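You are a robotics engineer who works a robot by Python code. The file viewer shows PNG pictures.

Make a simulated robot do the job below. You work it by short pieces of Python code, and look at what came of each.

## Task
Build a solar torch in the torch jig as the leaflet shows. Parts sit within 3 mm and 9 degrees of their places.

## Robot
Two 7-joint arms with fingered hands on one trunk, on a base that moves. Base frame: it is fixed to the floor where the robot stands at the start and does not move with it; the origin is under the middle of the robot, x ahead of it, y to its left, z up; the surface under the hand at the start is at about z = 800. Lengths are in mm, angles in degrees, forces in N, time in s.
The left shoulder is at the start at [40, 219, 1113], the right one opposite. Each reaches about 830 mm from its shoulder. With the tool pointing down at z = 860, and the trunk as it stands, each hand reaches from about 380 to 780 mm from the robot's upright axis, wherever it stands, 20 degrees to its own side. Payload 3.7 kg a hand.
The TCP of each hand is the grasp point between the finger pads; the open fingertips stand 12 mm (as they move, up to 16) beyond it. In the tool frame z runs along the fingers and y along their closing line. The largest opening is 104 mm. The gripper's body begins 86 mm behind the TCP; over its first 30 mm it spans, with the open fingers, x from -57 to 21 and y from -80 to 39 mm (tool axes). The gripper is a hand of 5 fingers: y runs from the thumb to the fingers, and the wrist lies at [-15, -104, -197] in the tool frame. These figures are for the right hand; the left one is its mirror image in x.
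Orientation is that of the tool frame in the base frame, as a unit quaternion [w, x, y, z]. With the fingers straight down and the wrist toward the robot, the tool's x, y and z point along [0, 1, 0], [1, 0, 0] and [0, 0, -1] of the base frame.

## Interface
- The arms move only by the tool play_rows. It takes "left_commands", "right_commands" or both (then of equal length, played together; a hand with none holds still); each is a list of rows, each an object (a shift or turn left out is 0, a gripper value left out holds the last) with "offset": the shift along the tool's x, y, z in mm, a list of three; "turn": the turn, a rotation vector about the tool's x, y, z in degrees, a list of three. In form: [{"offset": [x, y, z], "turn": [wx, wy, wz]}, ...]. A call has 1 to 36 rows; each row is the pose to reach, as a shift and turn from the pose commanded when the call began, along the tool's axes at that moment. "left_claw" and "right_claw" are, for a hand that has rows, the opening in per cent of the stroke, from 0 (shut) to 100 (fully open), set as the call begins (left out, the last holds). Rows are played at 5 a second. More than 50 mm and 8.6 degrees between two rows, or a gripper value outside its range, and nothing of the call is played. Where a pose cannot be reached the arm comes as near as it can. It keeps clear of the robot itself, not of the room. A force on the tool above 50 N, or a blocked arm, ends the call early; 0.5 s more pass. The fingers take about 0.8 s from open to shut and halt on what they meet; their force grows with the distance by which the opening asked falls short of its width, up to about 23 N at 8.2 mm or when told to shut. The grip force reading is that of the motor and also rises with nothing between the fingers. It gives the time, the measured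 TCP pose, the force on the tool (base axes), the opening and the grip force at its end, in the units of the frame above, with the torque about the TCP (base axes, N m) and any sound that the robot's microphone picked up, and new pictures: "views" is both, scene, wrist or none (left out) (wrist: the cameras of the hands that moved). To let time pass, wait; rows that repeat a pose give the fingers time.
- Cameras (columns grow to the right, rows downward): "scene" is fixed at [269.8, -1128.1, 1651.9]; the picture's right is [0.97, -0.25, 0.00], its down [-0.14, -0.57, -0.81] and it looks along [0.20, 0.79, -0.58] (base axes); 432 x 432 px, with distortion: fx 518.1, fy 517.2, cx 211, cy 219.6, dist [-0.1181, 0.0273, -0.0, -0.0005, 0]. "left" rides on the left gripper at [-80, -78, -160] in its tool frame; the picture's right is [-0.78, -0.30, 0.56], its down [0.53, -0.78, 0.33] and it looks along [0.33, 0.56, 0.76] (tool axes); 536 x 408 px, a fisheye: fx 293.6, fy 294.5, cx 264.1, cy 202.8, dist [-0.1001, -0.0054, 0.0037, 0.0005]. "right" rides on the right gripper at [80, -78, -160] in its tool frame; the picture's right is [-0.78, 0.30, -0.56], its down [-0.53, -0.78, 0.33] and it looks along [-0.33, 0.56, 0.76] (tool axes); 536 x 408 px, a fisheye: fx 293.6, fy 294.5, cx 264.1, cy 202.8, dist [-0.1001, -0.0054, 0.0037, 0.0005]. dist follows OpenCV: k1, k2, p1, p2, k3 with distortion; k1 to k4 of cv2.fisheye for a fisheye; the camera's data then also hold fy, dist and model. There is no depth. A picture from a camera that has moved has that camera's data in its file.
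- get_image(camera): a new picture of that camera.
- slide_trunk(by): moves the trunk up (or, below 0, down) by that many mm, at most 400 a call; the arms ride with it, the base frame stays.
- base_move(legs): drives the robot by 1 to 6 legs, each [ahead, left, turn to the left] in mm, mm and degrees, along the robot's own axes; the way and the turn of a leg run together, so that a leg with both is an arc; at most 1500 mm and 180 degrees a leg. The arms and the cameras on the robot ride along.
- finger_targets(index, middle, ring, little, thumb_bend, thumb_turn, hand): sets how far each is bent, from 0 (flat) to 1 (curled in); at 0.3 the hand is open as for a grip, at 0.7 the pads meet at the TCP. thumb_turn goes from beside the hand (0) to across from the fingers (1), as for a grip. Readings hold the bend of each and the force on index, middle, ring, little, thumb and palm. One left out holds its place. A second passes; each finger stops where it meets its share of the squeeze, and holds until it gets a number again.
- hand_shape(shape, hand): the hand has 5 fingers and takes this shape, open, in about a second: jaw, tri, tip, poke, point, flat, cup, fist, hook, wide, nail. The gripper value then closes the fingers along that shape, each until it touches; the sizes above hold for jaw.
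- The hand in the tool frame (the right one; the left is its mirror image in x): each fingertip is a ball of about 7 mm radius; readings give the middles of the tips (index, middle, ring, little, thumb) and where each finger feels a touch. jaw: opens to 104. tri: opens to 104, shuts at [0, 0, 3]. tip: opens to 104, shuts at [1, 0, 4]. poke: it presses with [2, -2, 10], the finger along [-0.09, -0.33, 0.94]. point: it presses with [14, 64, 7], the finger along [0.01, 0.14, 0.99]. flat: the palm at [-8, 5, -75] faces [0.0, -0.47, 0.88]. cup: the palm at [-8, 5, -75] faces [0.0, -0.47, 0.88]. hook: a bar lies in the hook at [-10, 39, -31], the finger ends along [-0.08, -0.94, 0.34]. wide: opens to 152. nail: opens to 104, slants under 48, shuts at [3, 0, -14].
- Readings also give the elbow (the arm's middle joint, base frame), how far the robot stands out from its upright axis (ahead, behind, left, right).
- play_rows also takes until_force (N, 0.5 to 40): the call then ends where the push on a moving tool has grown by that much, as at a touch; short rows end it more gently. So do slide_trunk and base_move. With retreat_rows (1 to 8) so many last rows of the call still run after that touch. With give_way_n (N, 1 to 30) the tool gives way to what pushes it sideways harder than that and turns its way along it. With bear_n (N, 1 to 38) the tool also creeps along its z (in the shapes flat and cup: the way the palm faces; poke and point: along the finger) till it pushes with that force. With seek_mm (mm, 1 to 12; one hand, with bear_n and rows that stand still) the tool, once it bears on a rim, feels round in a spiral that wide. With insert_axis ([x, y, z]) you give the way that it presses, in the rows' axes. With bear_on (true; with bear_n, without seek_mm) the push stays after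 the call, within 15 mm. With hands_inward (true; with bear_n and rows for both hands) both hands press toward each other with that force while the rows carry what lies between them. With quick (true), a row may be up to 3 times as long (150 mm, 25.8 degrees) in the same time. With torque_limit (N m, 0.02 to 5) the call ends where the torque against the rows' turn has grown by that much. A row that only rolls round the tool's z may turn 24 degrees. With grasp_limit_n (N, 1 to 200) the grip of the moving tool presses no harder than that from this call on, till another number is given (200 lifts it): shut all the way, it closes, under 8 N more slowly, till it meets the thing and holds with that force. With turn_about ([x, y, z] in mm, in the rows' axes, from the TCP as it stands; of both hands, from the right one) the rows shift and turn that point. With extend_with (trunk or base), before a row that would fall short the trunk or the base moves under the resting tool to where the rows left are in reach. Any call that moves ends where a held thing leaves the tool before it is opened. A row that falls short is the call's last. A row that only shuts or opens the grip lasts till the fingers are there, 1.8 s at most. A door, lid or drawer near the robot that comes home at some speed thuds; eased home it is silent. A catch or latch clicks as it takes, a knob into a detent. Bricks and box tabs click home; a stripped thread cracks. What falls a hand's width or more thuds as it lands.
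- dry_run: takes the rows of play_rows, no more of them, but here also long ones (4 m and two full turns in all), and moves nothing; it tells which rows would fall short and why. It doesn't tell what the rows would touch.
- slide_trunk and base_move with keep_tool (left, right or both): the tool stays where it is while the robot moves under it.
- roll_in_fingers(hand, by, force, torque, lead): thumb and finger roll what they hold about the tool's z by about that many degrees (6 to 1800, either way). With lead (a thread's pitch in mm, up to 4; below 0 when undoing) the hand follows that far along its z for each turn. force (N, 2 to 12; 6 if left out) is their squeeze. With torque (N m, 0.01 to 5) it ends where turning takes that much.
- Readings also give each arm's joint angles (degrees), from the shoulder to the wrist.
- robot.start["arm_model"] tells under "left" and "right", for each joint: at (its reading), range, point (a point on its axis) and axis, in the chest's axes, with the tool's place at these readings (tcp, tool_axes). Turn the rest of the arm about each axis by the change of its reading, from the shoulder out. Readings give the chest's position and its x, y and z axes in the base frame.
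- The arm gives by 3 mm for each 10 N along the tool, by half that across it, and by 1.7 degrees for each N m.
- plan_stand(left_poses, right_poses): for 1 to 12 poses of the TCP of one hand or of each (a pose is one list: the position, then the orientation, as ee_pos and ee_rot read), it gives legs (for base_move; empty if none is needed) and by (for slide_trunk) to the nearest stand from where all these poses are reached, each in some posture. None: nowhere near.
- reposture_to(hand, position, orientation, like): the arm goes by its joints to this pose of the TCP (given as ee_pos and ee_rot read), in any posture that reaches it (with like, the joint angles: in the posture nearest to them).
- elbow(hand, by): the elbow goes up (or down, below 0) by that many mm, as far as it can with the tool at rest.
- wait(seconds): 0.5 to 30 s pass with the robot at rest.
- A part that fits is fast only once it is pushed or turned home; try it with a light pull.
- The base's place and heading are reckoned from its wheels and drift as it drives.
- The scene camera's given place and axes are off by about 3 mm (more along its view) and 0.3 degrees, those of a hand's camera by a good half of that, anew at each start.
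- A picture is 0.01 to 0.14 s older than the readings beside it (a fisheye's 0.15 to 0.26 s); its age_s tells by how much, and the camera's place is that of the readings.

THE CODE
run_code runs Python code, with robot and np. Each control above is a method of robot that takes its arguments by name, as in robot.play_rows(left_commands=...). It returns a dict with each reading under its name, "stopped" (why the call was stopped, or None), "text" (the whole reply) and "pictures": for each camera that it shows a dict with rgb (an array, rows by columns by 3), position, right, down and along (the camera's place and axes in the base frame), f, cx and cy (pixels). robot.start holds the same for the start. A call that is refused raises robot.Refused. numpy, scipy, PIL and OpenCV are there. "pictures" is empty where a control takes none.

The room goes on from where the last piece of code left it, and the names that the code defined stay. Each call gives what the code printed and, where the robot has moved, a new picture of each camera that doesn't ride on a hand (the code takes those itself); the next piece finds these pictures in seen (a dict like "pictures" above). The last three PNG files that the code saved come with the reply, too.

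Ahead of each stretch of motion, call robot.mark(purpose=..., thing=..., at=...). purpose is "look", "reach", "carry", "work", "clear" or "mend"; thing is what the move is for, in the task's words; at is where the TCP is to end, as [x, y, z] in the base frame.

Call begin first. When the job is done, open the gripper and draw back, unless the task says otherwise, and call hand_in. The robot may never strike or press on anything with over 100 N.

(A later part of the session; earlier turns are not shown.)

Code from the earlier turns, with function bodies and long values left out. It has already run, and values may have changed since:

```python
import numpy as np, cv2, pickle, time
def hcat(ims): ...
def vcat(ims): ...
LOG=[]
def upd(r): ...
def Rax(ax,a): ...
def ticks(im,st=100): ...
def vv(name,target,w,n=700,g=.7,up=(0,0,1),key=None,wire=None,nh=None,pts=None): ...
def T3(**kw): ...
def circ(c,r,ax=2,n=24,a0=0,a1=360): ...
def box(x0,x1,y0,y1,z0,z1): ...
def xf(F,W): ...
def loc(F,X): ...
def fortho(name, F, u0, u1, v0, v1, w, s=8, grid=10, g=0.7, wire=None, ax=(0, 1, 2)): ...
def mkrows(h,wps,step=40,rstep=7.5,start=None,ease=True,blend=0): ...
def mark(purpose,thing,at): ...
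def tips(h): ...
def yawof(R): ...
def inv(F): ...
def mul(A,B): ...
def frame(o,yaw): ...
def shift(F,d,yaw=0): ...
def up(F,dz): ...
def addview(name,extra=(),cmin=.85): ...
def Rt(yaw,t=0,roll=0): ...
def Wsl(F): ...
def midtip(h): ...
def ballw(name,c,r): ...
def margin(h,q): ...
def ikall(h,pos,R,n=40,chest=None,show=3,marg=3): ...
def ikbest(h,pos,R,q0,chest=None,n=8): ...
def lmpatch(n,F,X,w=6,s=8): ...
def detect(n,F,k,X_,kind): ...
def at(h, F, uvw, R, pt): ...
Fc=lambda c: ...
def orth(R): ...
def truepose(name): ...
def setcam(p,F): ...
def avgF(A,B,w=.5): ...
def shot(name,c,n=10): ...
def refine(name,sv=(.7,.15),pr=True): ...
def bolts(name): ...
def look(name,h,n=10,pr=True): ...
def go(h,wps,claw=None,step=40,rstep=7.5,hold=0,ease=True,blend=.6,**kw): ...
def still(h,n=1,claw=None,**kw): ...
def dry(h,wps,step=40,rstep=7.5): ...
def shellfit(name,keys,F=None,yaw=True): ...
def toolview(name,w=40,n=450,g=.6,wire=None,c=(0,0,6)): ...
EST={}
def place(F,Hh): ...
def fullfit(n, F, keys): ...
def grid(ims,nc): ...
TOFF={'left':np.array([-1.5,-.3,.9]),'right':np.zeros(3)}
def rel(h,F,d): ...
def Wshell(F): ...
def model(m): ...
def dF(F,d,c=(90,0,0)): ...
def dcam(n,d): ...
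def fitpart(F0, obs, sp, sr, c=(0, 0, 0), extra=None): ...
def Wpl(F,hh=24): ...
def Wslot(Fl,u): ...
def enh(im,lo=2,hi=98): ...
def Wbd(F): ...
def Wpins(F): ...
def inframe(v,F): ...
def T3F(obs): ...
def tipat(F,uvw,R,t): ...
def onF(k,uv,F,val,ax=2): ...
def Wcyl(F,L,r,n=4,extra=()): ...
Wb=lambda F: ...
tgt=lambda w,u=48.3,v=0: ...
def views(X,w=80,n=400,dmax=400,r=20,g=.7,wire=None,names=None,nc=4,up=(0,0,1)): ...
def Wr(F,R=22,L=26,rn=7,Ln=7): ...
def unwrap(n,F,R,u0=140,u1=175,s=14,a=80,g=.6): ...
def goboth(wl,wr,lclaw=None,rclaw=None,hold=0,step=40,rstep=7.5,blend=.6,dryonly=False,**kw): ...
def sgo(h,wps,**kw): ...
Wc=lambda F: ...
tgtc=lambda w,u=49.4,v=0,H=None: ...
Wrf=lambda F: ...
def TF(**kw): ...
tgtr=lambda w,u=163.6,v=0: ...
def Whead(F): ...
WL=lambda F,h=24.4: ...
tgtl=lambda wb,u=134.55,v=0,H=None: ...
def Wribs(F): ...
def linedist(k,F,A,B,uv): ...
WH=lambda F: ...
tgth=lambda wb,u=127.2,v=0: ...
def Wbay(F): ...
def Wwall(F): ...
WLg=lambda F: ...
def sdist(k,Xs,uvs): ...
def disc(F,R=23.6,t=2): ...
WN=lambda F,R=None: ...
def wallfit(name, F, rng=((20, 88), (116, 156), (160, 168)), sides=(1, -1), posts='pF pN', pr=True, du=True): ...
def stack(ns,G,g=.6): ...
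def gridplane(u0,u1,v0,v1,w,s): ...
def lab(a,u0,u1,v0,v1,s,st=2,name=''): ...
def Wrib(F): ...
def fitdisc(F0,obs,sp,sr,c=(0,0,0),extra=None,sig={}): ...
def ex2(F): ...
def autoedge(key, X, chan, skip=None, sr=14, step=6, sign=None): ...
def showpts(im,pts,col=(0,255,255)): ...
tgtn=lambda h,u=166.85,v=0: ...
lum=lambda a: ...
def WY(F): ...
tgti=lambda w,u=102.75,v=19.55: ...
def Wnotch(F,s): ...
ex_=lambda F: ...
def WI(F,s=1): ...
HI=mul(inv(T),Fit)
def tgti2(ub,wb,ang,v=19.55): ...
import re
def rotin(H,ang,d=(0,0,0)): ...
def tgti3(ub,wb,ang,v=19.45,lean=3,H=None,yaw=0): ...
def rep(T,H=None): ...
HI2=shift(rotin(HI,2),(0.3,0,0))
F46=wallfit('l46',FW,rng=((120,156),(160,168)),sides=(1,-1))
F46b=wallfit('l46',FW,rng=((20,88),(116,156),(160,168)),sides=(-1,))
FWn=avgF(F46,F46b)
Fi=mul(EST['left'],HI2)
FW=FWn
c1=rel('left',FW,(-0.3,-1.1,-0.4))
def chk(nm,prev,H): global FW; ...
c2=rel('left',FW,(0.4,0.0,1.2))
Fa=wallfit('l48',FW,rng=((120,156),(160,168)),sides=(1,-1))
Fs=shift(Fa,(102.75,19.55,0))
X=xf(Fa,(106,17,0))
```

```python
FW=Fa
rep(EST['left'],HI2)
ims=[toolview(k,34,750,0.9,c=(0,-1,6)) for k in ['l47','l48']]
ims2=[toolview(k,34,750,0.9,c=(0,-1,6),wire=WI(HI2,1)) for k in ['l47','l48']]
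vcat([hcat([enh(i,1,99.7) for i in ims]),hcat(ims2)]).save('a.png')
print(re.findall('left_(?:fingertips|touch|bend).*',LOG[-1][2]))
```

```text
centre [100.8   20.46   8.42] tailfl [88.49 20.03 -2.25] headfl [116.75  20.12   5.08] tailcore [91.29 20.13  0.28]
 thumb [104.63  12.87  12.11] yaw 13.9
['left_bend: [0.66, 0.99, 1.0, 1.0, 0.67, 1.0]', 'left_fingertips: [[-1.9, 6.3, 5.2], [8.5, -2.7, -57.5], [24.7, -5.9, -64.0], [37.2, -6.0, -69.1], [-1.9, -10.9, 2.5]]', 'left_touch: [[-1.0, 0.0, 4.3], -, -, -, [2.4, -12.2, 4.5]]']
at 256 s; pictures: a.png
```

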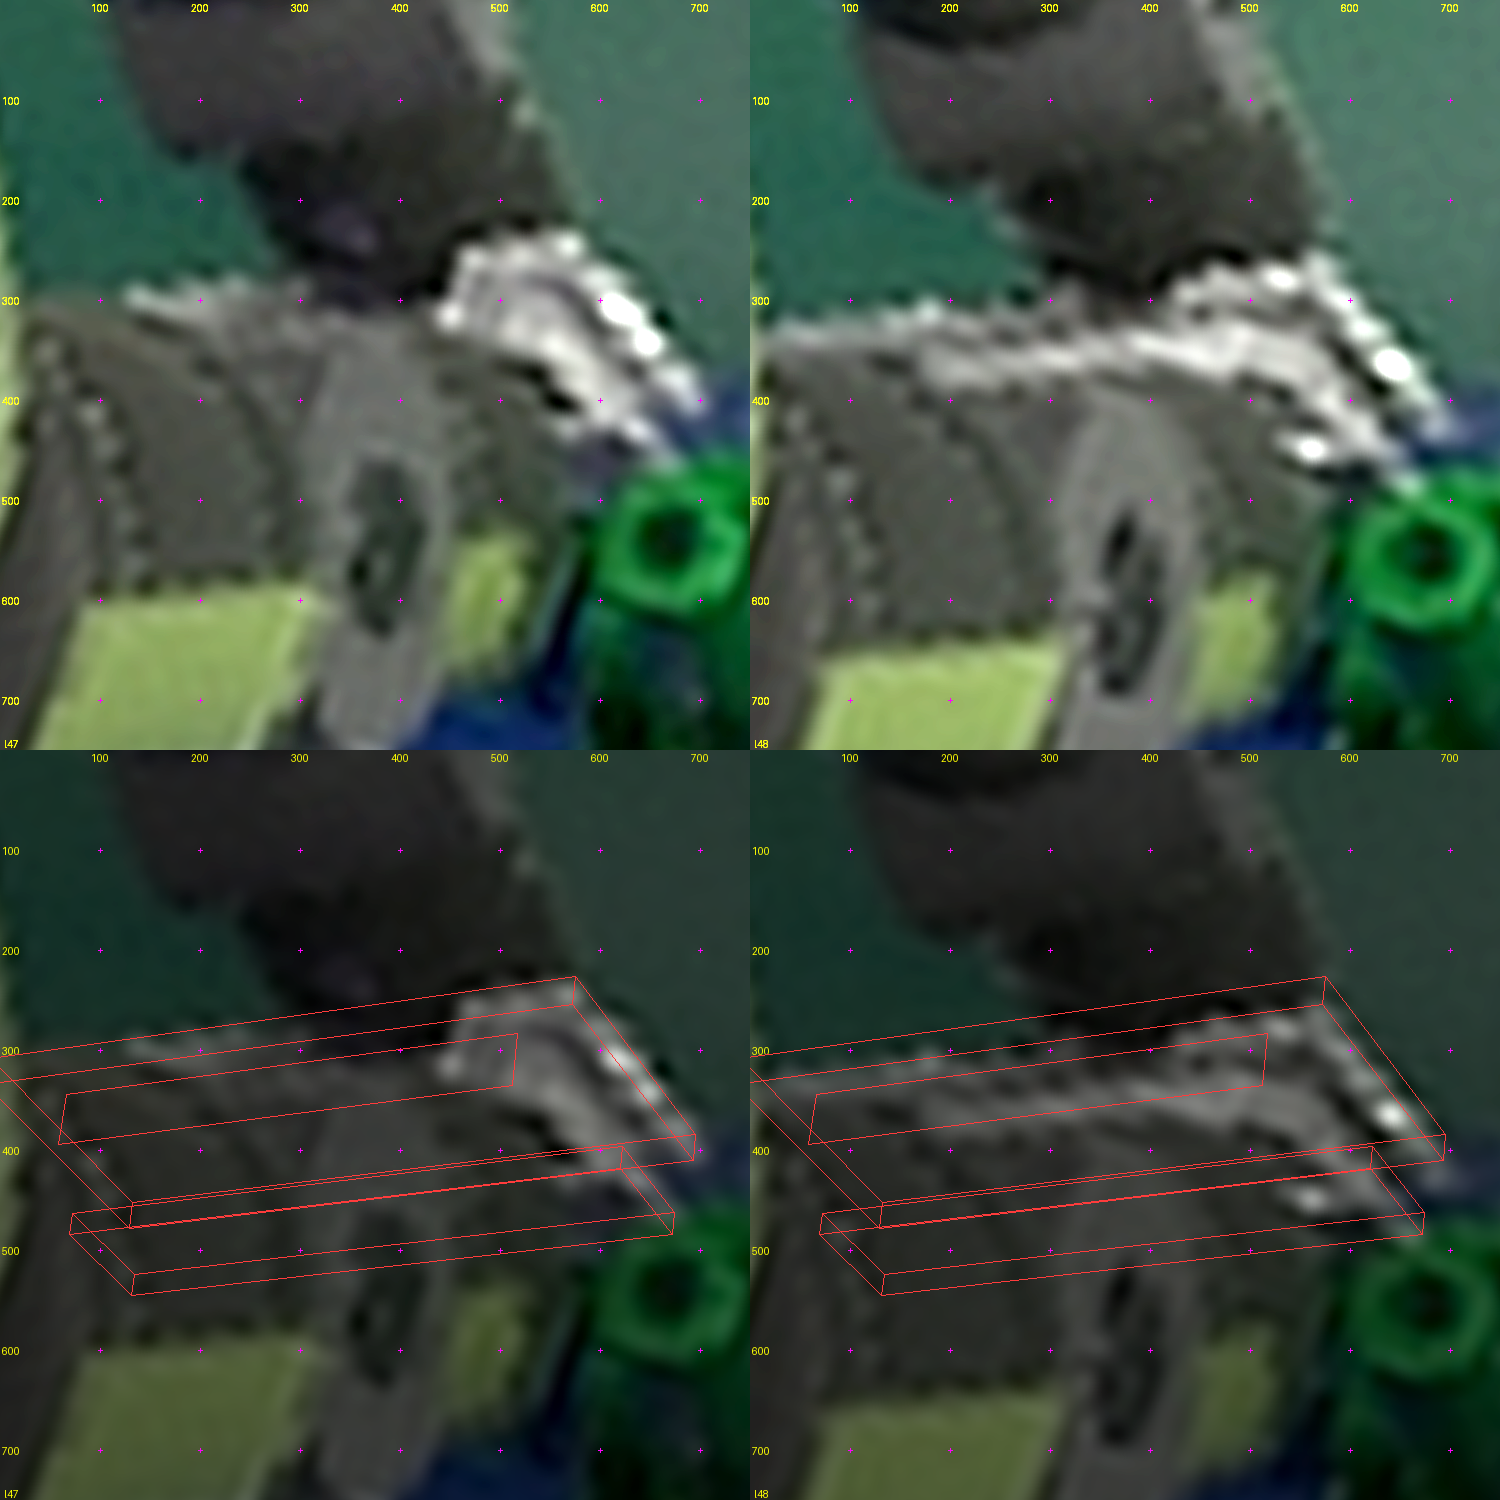

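```python
r=upd(robot.finger_targets(index=0.635,hand='left'))
print(re.findall('left_(?:fingertips|touch|bend|force|finger forces).*',r['text']) if isinstance(r,dict) else r)
look('l49','left')
Fa=wallfit('l49',FW,rng=((120,156),(160,168)),sides=(1,-1))
Fs=shift(Fa,(102.75,19.55,0))
X=xf(Fa,(106,17,0))
hcat([vv('l49',X,50,850,0.8),vv('l49',X,50,850,0.8,wire=WI(Fs,1)+Wnotch(Fa,1)+Wwall(Fa))]).save('a.png')
```

```text
['left_force: [1.3, 0.1, 0.0]', 'left_bend: [0.63, 0.99, 1.0, 1.0, 0.67, 1.0]', 'left_finger forces: [0.0, 0.1, 0.0, 0.0, 0.6, 0.0]', 'left_fingertips: [[-4.1, 13.0, 4.8], [8.5, -2.7, -57.5], [24.7, -5.9, -64.0], [37.2, -6.0, -69.1], [-1.2, -10.1, 1.7]]', 'left_touch: [-, -, -, -, [3.9, -15.8, 5.6]]']
l49 74 before 0.51 after 0.14 [ 0.41 -0.68  0.33  0.03 -0.01  0.05]
  true [ 478.61 -191.29  857.73] bias [-0.79  0.71 -1.17] yaw 13.8 bolts 2
l49 24 shell [ 1.67 -0.7  -1.72] yaw -0.84 rms 0.16
at 258 s; pictures: scene, a.png
```

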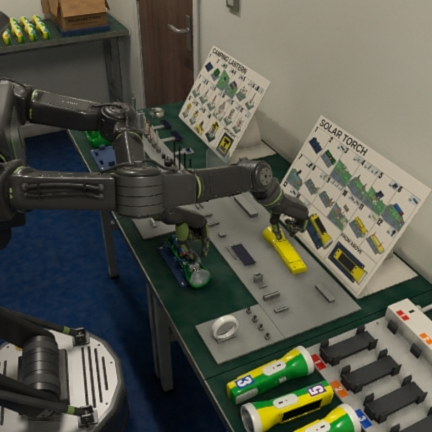

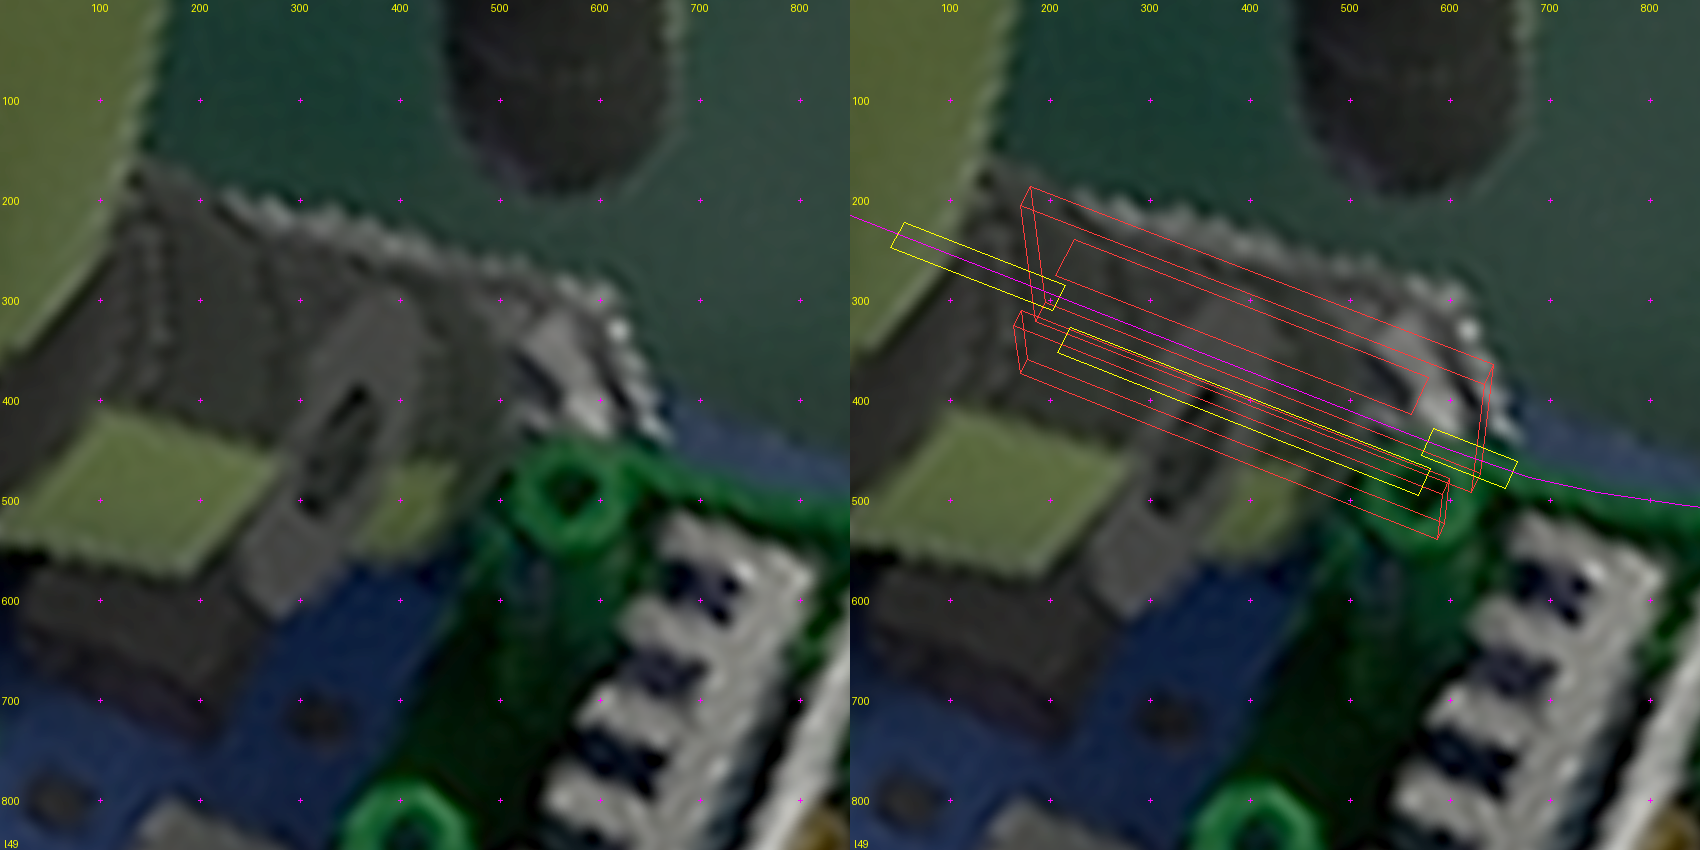

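```python
FW=Fa
def Fins(uc,vc,wc,tip,yaw=0,lean=0):
    return mul(shift(FW,(uc,vc,wc),yaw),(np.zeros(3),Rax((0,1,0),-tip)@Rax((1,0,0),-lean)))
ims=[fortho('l49',FW,96,126,10,34,w,25,2,0.9) for w in (0,)]
X=xf(FW,(106,19,2))
c=[Fins(102.6,19.8,3.6,14),Fins(102.9,19.6,2.6,14)]
vcat([hcat([enh(ims[0],1,99.8),enh(vv('l49',X,36,750,0.9),1,99.8)]),hcat([vv('l49',X,36,750,0.9,wire=WI(f,1)+Wnotch(FW,1)) for f in c])]).save('a.png')
for f in c: print([np.round(loc(FW,xf(f,p)),1) for p in [(14.6,2,-7.25),(11.25,0,-5.5),(-11.25,0,-5.5)]])
```

```text
[array([118.5,  21.8,   0.1]), array([114.8,  19.8,   1. ]), array([93. , 19.8, -4.5])]
[array([118.8,  21.6,  -0.9]), array([115.1,  19.6,  -0. ]), array([93.3, 19.6, -5.5])]
at 258 s; pictures: a.png
```

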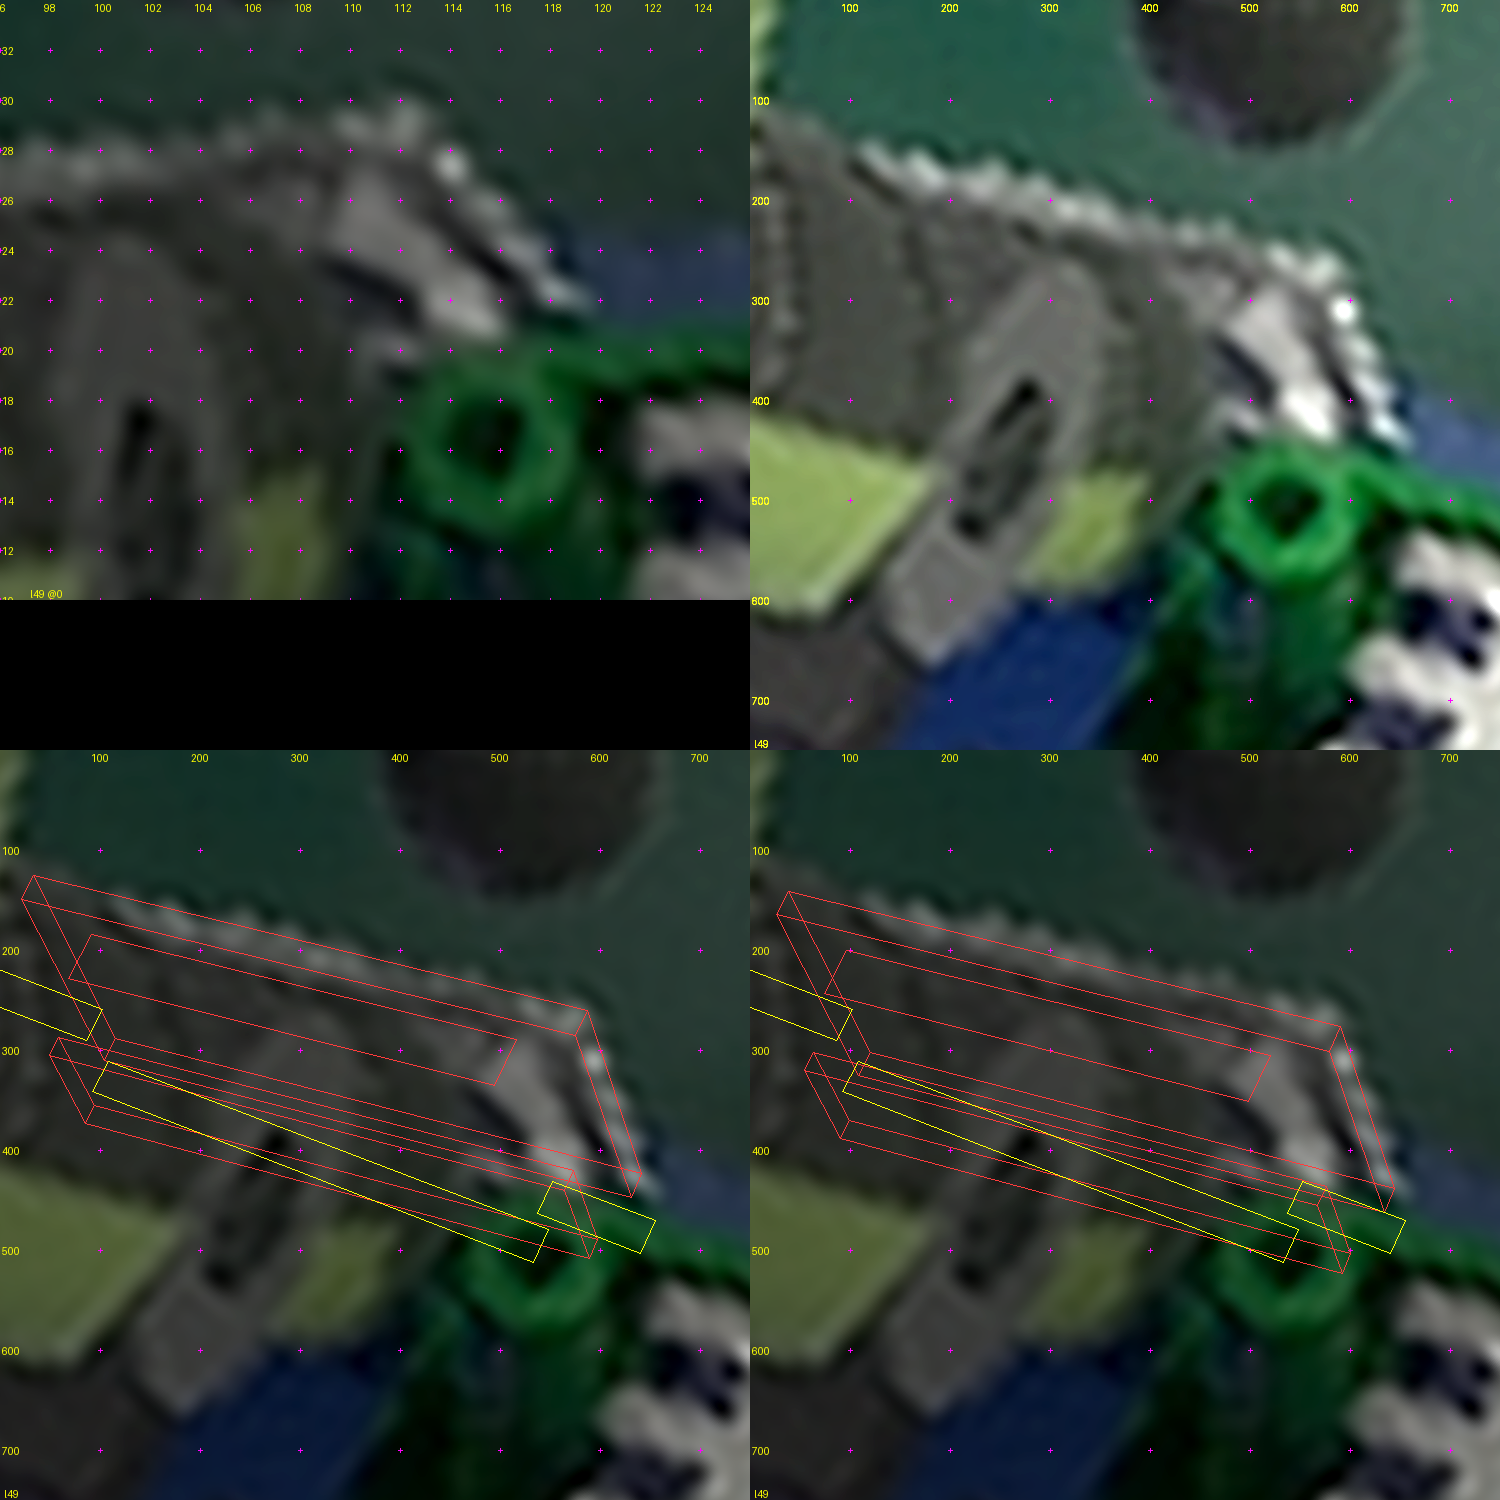

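```python
IT=np.array((-4.1,13.0,4.8))+TOFF['left']; TH=np.array((-1.2,-10.1,1.7))+TOFF['left']
print(IT,TH, loc(FW,xf(EST['left'],IT)), loc(FW,xf(EST['left'],TH)))
def tball(c,r):
    cam=np.array((-80,-78,-160.)); d=(c-cam)/np.linalg.norm(c-cam); a=np.cross(d,(0,0,1)); a/=np.linalg.norm(a); b=np.cross(d,a)
    t=np.linspace(0,2*np.pi,33); return [np.array([c+r*(np.cos(x)*a+np.sin(x)*b) for x in t])]
try:
    im=toolview('l49',50,850,0.8,c=(-3,5,5),wire=tball(IT,6.8)+tball(TH,7.5)); im.save('a.png')
except Exception as e:
    print('err',e, type(WI(HI)), type(WI(HI)[0]), np.shape(WI(HI)[0]))
```

```text
[-5.6 12.7  5.7] [ -2.7 -10.4   2.6] [107.09  34.03  12.03] [105.23  10.62  12.69]
at 258 s; pictures: a.png
```

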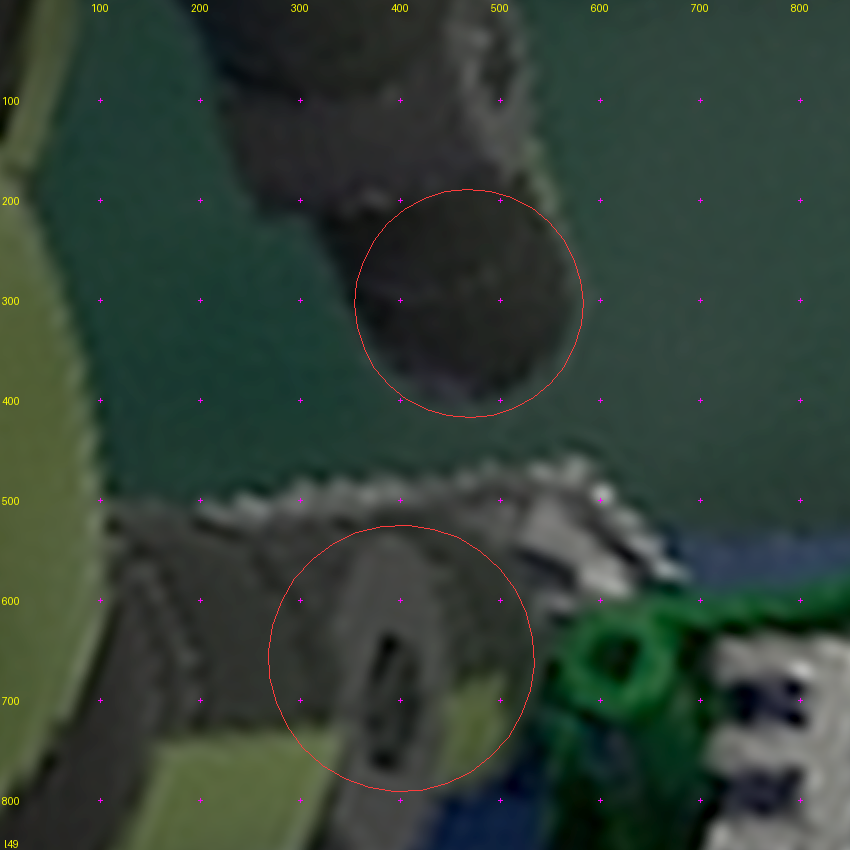

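```python
IT=np.array((-5.6,13.4,5.5))
Rn=FW[1]@Rax((1,0,0),-5)@FW[1].T@EST['left'][1]
def itgt(u,v,w,R=None,tip=None):
    R=Rn if R is None else R; tip=IT if tip is None else tip
    return (xf(FW,(u,v,w))-R@tip,R)
d0=rel('left',FW,(0.3,0.2,7))
d1=itgt(118,26,24.5); d2=itgt(121.3,22.4,21.7); d3=itgt(116.2,22.2,18.7)
for d in (d0,d1,d2,d3): print(loc(FW,xf(d,IT)),loc(FW,xf(d,TH)))
mark('mend','far side insert',list(map(float,d3[0])))
r=sgo('left',[(*d0,5),(*d1,7),(*d2,3)],hold=1)
look('l50','left')
print(loc(FW,xf(EST['left'],IT)))
Fa=wallfit('l50',FW,rng=((120,156),(160,168)),sides=(-1,),posts='pN')
X=xf(FW,(106,19,4))
hcat([enh(vv('l50',X,50,750,0.9),1,99.8),vv('l50',X,50,750,0.9,wire=WI(Fins(102.9,19.8,3.6,14),1)+Wnotch(FW,1)+[ballw('l50',xf(EST['left'],IT),6.5)])]).save('a.png')
```

```text
[107.28  34.91  19.27] [105.53  10.82  19.69]
[118.   26.   24.5] [116.25   2.04  27.02]
[121.3  22.4  21.7] [119.55  -1.56  24.22]
[116.2  22.2  18.7] [114.45  -1.76  21.22]
7 rows: every row is in reach
left fingertips at the last pose, as now bent (base frame): [[483.0, -211.0, 864.0], [461.0, -186.0, 922.0], [454.0, -170.0, 925.0], [451.0, -158.0, 926.0], [460.0, -213.0, 868.0]]
[259.6] stop=None pos=[468.9, -209.4, 868.4] F=[0.2, 0.0, 0.3] T=[-0.03, 0.01, -0.02] gap=15.0 gf=0.1 ff=[0.0, 0.0, 0.0, 0.1, 0.0, 0.0]
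    left joints allow a turn about the tool's z of: [80.0, -20.0]
l50 67 before 0.41 after 0.16 [ 0.64 -0.47  0.09 -0.06  0.04  0.04]
  true [ 468.09 -207.89  868.6 ] bias [-0.81  1.51  0.2 ] yaw 13.8 bolts 2
[121.61  21.3   21.92]
l50 13 shell [-2.01  0.36 -1.72] yaw -1.16 rms 0.43
at 260 s; pictures: scene, a.png
```

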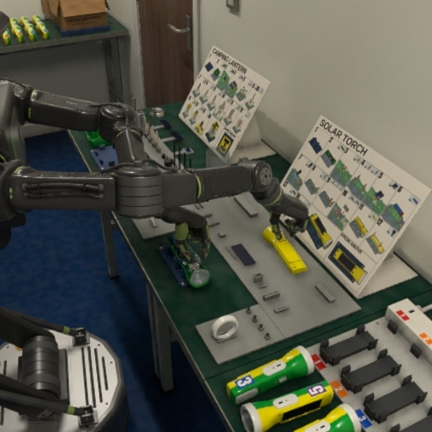

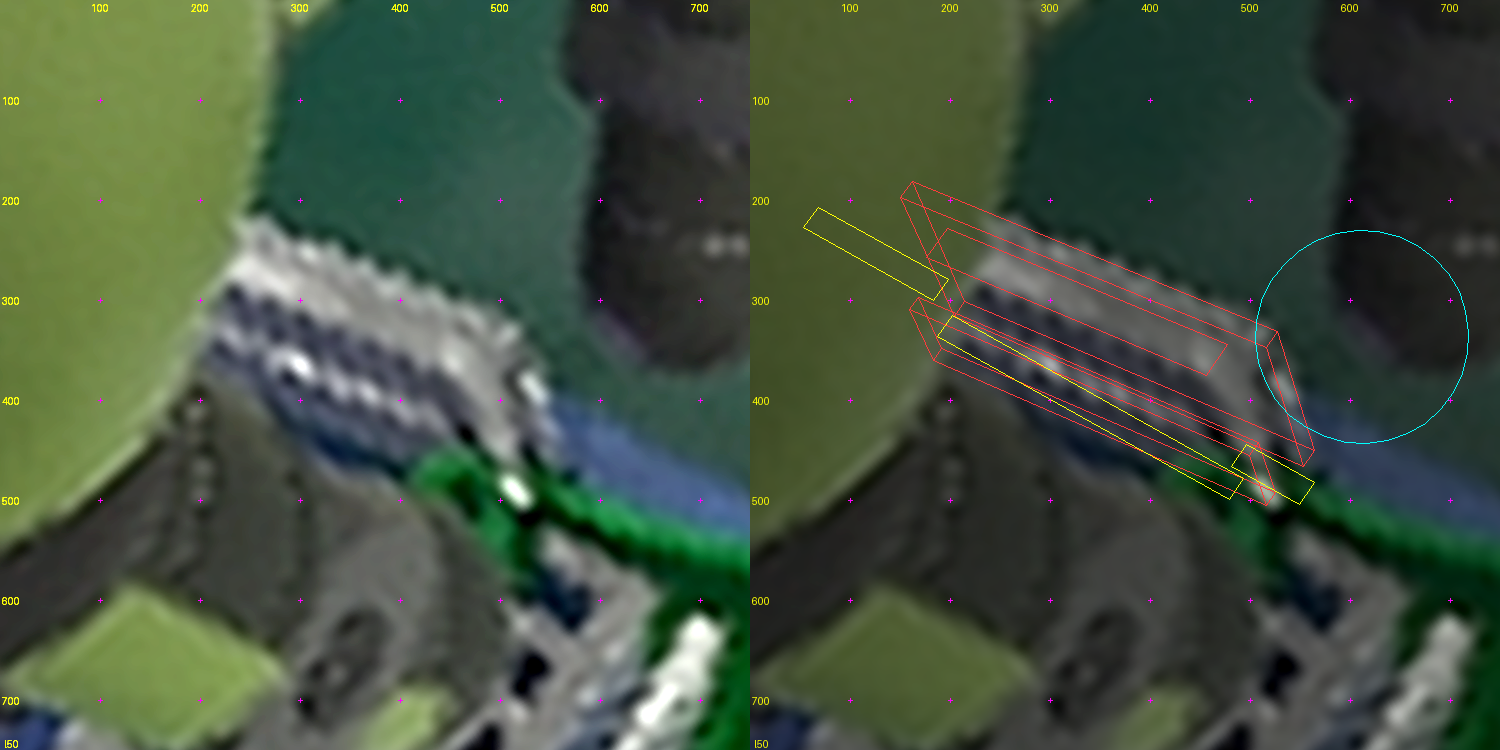

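```python
print(re.findall('left_(?:fingertips|touch|bend|shape).*',LOG[-1][2]))
tips=np.array(eval(re.findall('left_fingertips: (.*)',LOG[-1][2])[0]))
IT=tips[0]+TOFF['left']; TH=tips[4]+TOFF['left']
im=toolview('l50',50,850,0.8,c=(-3,8,5),wire=tball(IT,6.5)+tball(TH,7.5)); im.save('a.png')
print(IT,TH,loc(FW,xf(EST['left'],IT)),loc(FW,xf(EST['left'],TH)))
```

```text
['left_shape: fingers', 'left_bend: [0.6, 0.99, 1.0, 1.0, 0.67, 1.0]', 'left_fingertips: [[-5.6, 18.7, 4.3], [8.5, -2.7, -57.5], [24.7, -5.9, -64.0], [37.2, -6.0, -69.1], [-1.1, -10.7, 2.8]]']
[-7.1 18.4  5.2] [ -2.6 -11.    3.7] [122.6   26.4   22.51] [120.1   -3.26  23.34]
at 260 s; pictures: a.png
```

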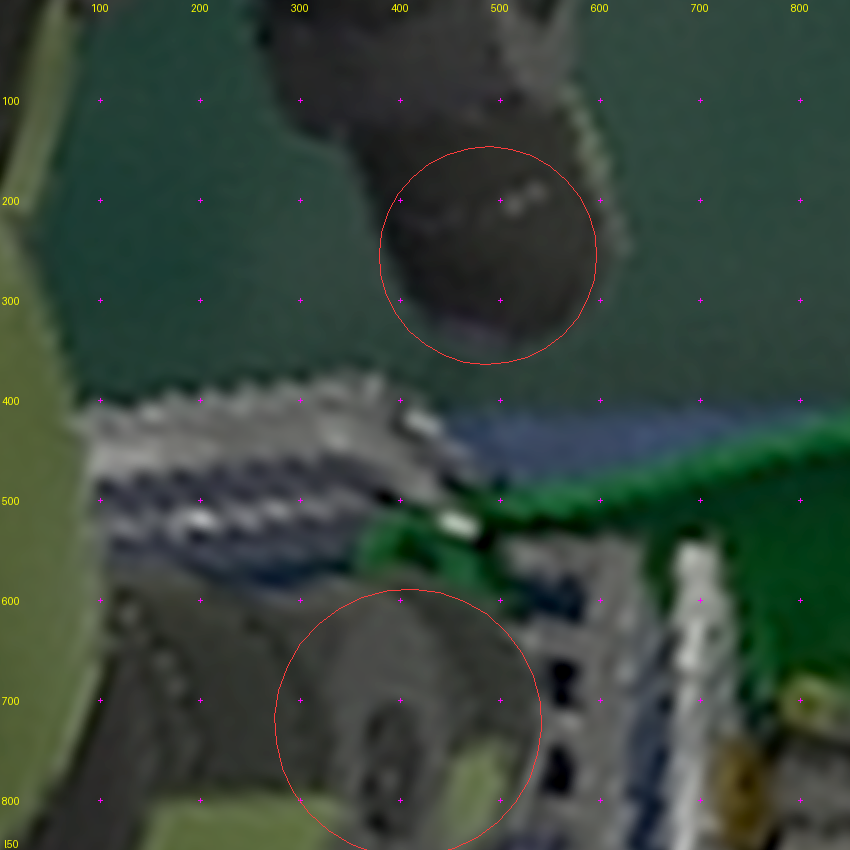

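```python
IT=np.array((-7.8,18.9,5.2))
Rn=FW[1]@Rax((1,0,0),-7)@FW[1].T@EST['left'][1]
d2=itgt(120.8,23.0,21.5); d3=itgt(116.2,22.4,18.7)
for d in (d2,d3): print(loc(FW,xf(d,IT)),loc(FW,xf(d,TH)))
r=sgo('left',[(*d2,3),(*d3,1.8)],rstep=4,hold=1,until_force=3)
print(re.findall('left_(?:fingertips|touch|bend).*',LOG[-1][2]))
look('l51','left')
print(loc(FW,xf(EST['left'],IT)))
X=xf(FW,(106,19,4))
hcat([enh(vv('l51',X,50,750,0.9),1,99.8),vv('l51',X,50,750,0.9,wire=WI(Fins(102.75,19.55,0,0),1)+Wnotch(FW,1)+[ballw('l51',xf(EST['left'],IT),6.5)])]).save('a.png')
```

```text
[120.8  23.   21.5] [117.67  -6.91  25.84]
[116.2  22.4  18.7] [113.07  -7.51  23.04]
6 rows: every row is in reach
left fingertips at the last pose, as now bent (base frame): [[483.0, -205.0, 862.0], [463.0, -179.0, 920.0], [456.0, -163.0, 924.0], [453.0, -150.0, 925.0], [453.0, -207.0, 867.0]]
[261.5] stop=None pos=[463.0, -201.9, 867.0] F=[-0.1, -0.3, -0.1] T=[0.0, 0.01, -0.03] gap=15.0 gf=0.6 ff=[0.3, 0.0, 0.1, 0.0, 0.0, 0.0]
    left joints allow a turn about the tool's z of: [70.0, -30.0]
['left_bend: [0.6, 0.99, 1.0, 1.0, 0.67, 1.0]', 'left_fingertips: [[-5.6, 18.7, 4.3], [8.5, -2.7, -57.5], [24.7, -5.9, -64.0], [37.2, -6.0, -69.1], [-1.1, -10.7, 2.8]]', 'left_touch: [[-2.2, 21.1, 12.1], -, -, -, -]']
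l51 48 before 0.80 after 0.19 [-0.51 -0.6   0.22 -0.18 -0.02  0.12]
  true [ 462.49 -202.27  867.2 ] bias [-0.51 -0.37  0.2 ] yaw 13.8 bolts 2
[116.78  21.83  19.05]
at 261 s; pictures: scene, a.png
```

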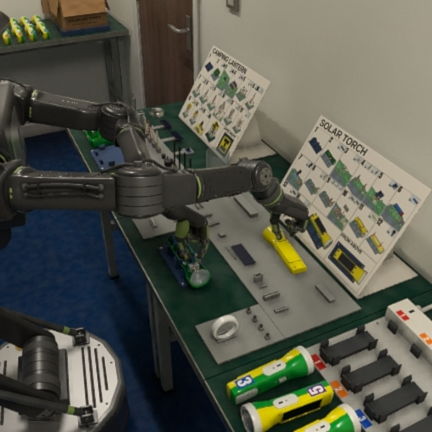

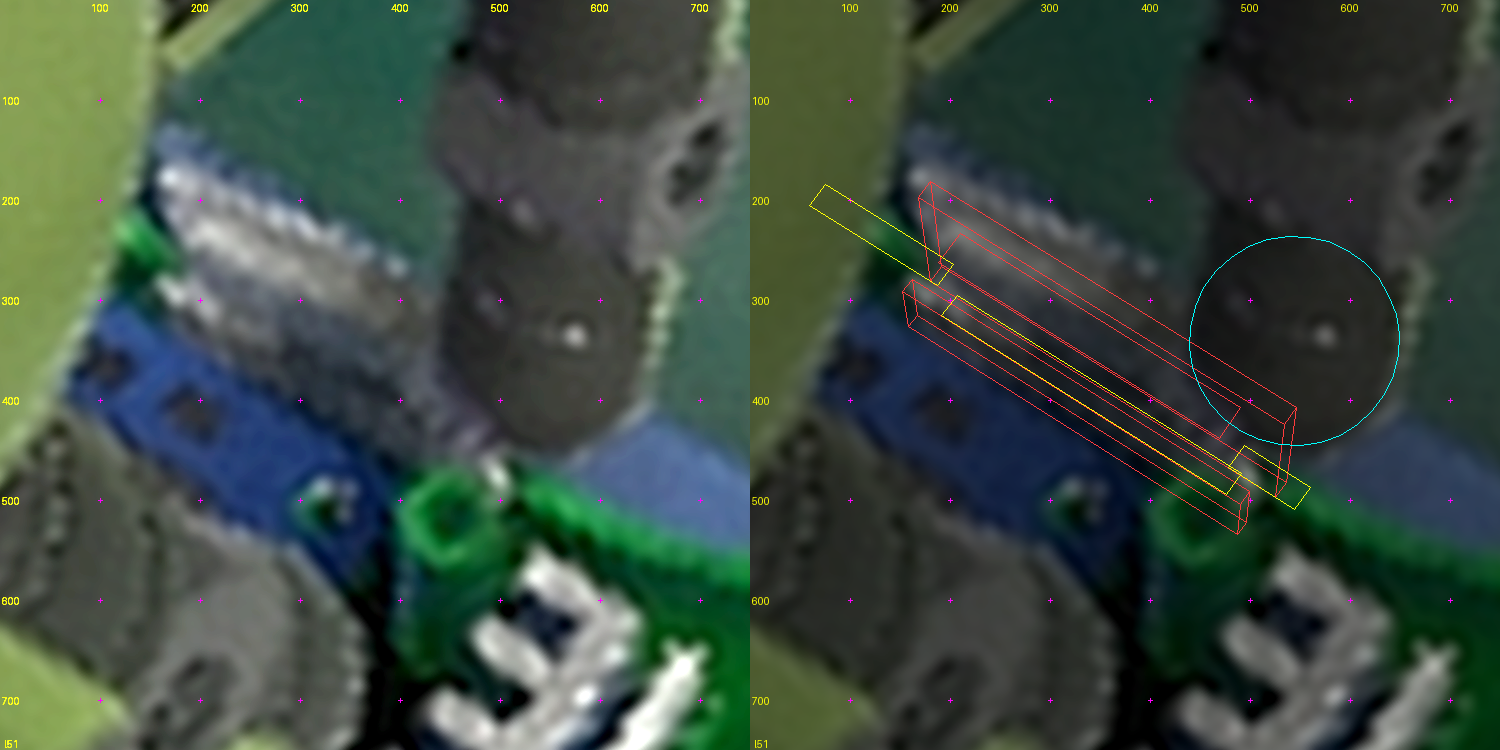

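```python
Fa=wallfit('l51',FW,rng=((120,156),(160,168)),sides=(1,-1),posts='pF')
print(loc(FW,xf(Fa,(103,19.55,0))))
FW0=FW; FW=Fa
X=xf(FW,(104,19,2))
c=[Fins(102.5,19.8,3.2,12),Fins(102.3,19.7,2.0,9)]
hcat([enh(vv('l51',X,40,600,0.9),1,99.8)]+[vv('l51',X,40,600,0.9,wire=WI(f,1)+Wnotch(FW,1)) for f in c]).save('a.png')
vv('l51',xf(FW,(110,0,0)),130,800,0.8,wire=Wwall(FW)+Wshell(FW)).save('b.png')
```

```text
l51 22 shell [ 1.47 -0.38 -1.72] yaw -1.09 rms 0.10
[102.88  19.73   0.  ]
at 261 s; pictures: a.png, b.png
```

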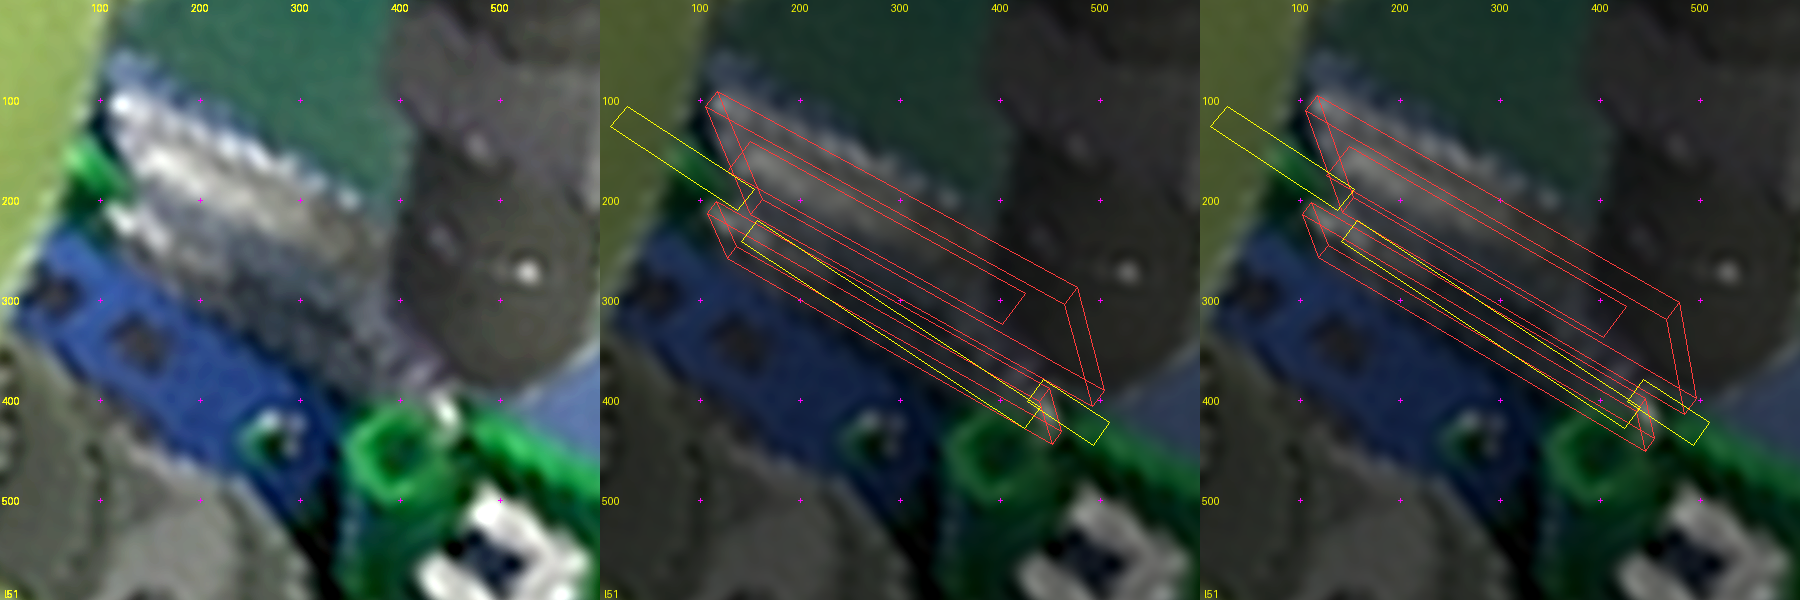

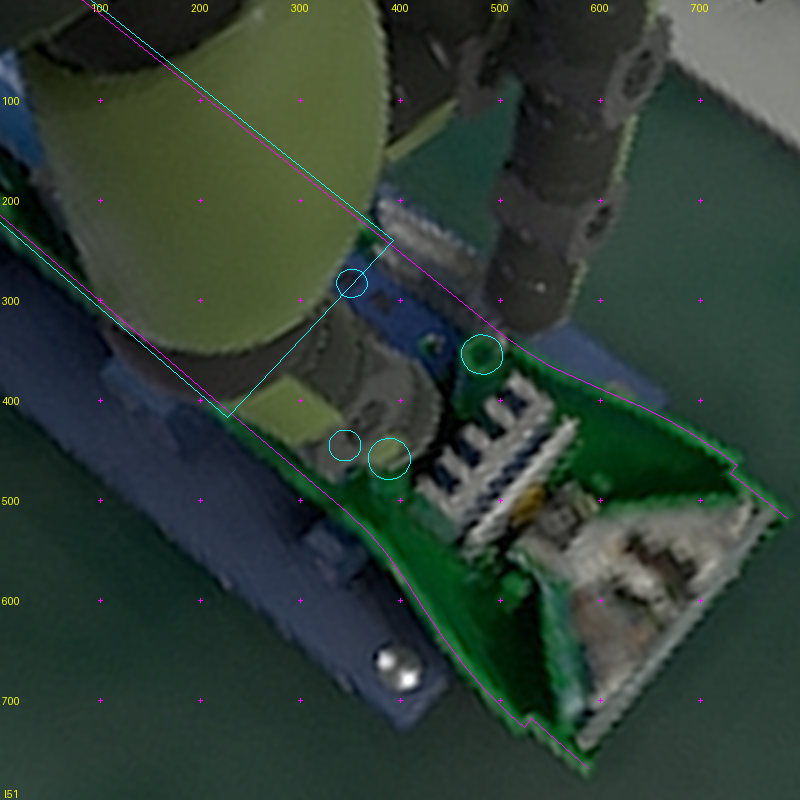

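```python
d4=itgt(114.0,22.3,17.4); d5=itgt(111.0,22.1,13.9)
r=sgo('left',[(*d4,1.6),(*d5,1.8)],hold=1,until_force=3.5)
print(re.findall('left_(?:touch|bend).*',LOG[-1][2]))
look('l52','left')
print(loc(FW,xf(EST['left'],IT)))
Fa=wallfit('l52',FW,rng=((120,156),(160,168)),sides=(1,-1),posts='pF'); FW=Fa
X=xf(FW,(104,19,2))
hcat([enh(vv('l52',X,50,750,0.9),1,99.8),vv('l52',X,50,750,0.9,wire=WI(Fins(102.75,19.55,0,0),1)+Wnotch(FW,1)+[ballw('l52',xf(EST['left'],IT),6.5)])]).save('a.png')
```

```text
6 rows: every row is in reach
left fingertips at the last pose, as now bent (base frame): [[483.0, -199.0, 857.0], [463.0, -173.0, 915.0], [456.0, -157.0, 919.0], [453.0, -144.0, 920.0], [453.0, -201.0, 862.0]]
[263.0] stop=stopped in row 5 (left hand): the force on the tool changed by as much as was asked; the commanded pose now lies on the row's line, as far along as the tool got pos=[464.2, -199.1, 865.8] F=[0.5, -0.9, 0.5] T=[-0.04, -0.01, -0.03] gap=14.5 gf=1.1 ff=[1.2, 0.0, 0.1, 0.0, 0.1, 0.0]
    left joints allow a turn about the tool's z of: [70.0, -30.0] | stopped in row 5 (left hand): the force on the tool changed by as much as was asked; the commanded pose now lies on the row's line, as far along as the tool got
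['left_bend: [0.6, 0.99, 1.0, 1.0, 0.67, 1.0]', 'left_touch: [[-2.5, 21.7, 9.7], -, -, -, -]']
l52 48 before 0.50 after 0.12 [ 1.05 -0.02  0.23  0.01  0.02  0.05]
  true [ 463.29 -198.35  865.54] bias [-0.91  0.75 -0.26] yaw 13.7 bolts 2
[113.19  23.07  17.25]
l52 4 shell [ 6.46 -0.52 -1.72] yaw -1.02 rms 0.11
at 263 s; pictures: scene, a.png
```

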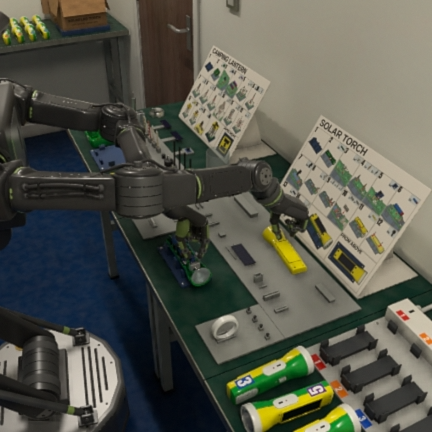

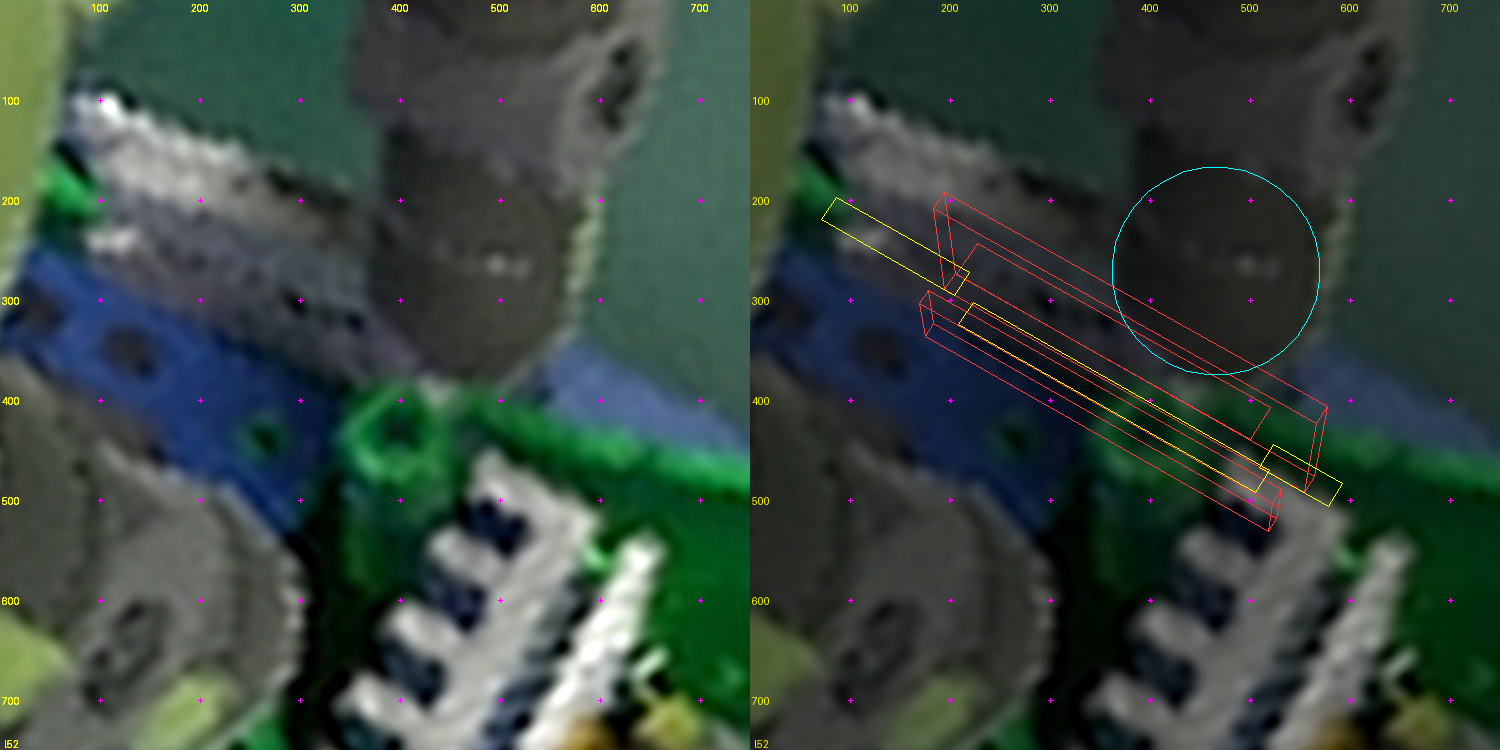

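```python
F51=wallfit('l51',FW0,rng=((120,156),(160,168)),sides=(1,-1),posts='pF')
Fa=wallfit('l52',shift(F51,(-3.3,0.3,0)),rng=((120,156),(160,168)),sides=(1,-1),posts='pF'); FW=Fa
print(loc(FW,xf(EST['left'],IT)))
X=xf(FW,(104,19,2))
c=[Fins(102.5,19.8,3.2,12),Fins(102.5,20.0,3.2,12,lean=8)]
hcat([enh(vv('l52',X,40,600,0.9),1,99.8)]+[vv('l52',X,40,600,0.9,wire=WI(f,1)+Wnotch(FW,1)) for f in c]).save('a.png')
vv('l52',xf(FW,(110,0,0)),130,800,0.8,wire=Wwall(FW)+Wshell(FW)).save('b.png')
```

```text
l51 22 shell [ 1.47 -0.38 -1.72] yaw -1.09 rms 0.10
l52 4 shell [-2.12  4.44 -1.72] yaw -3.91 rms 0.01
[115.91  20.61  17.25]
at 263 s; pictures: a.png, b.png
```

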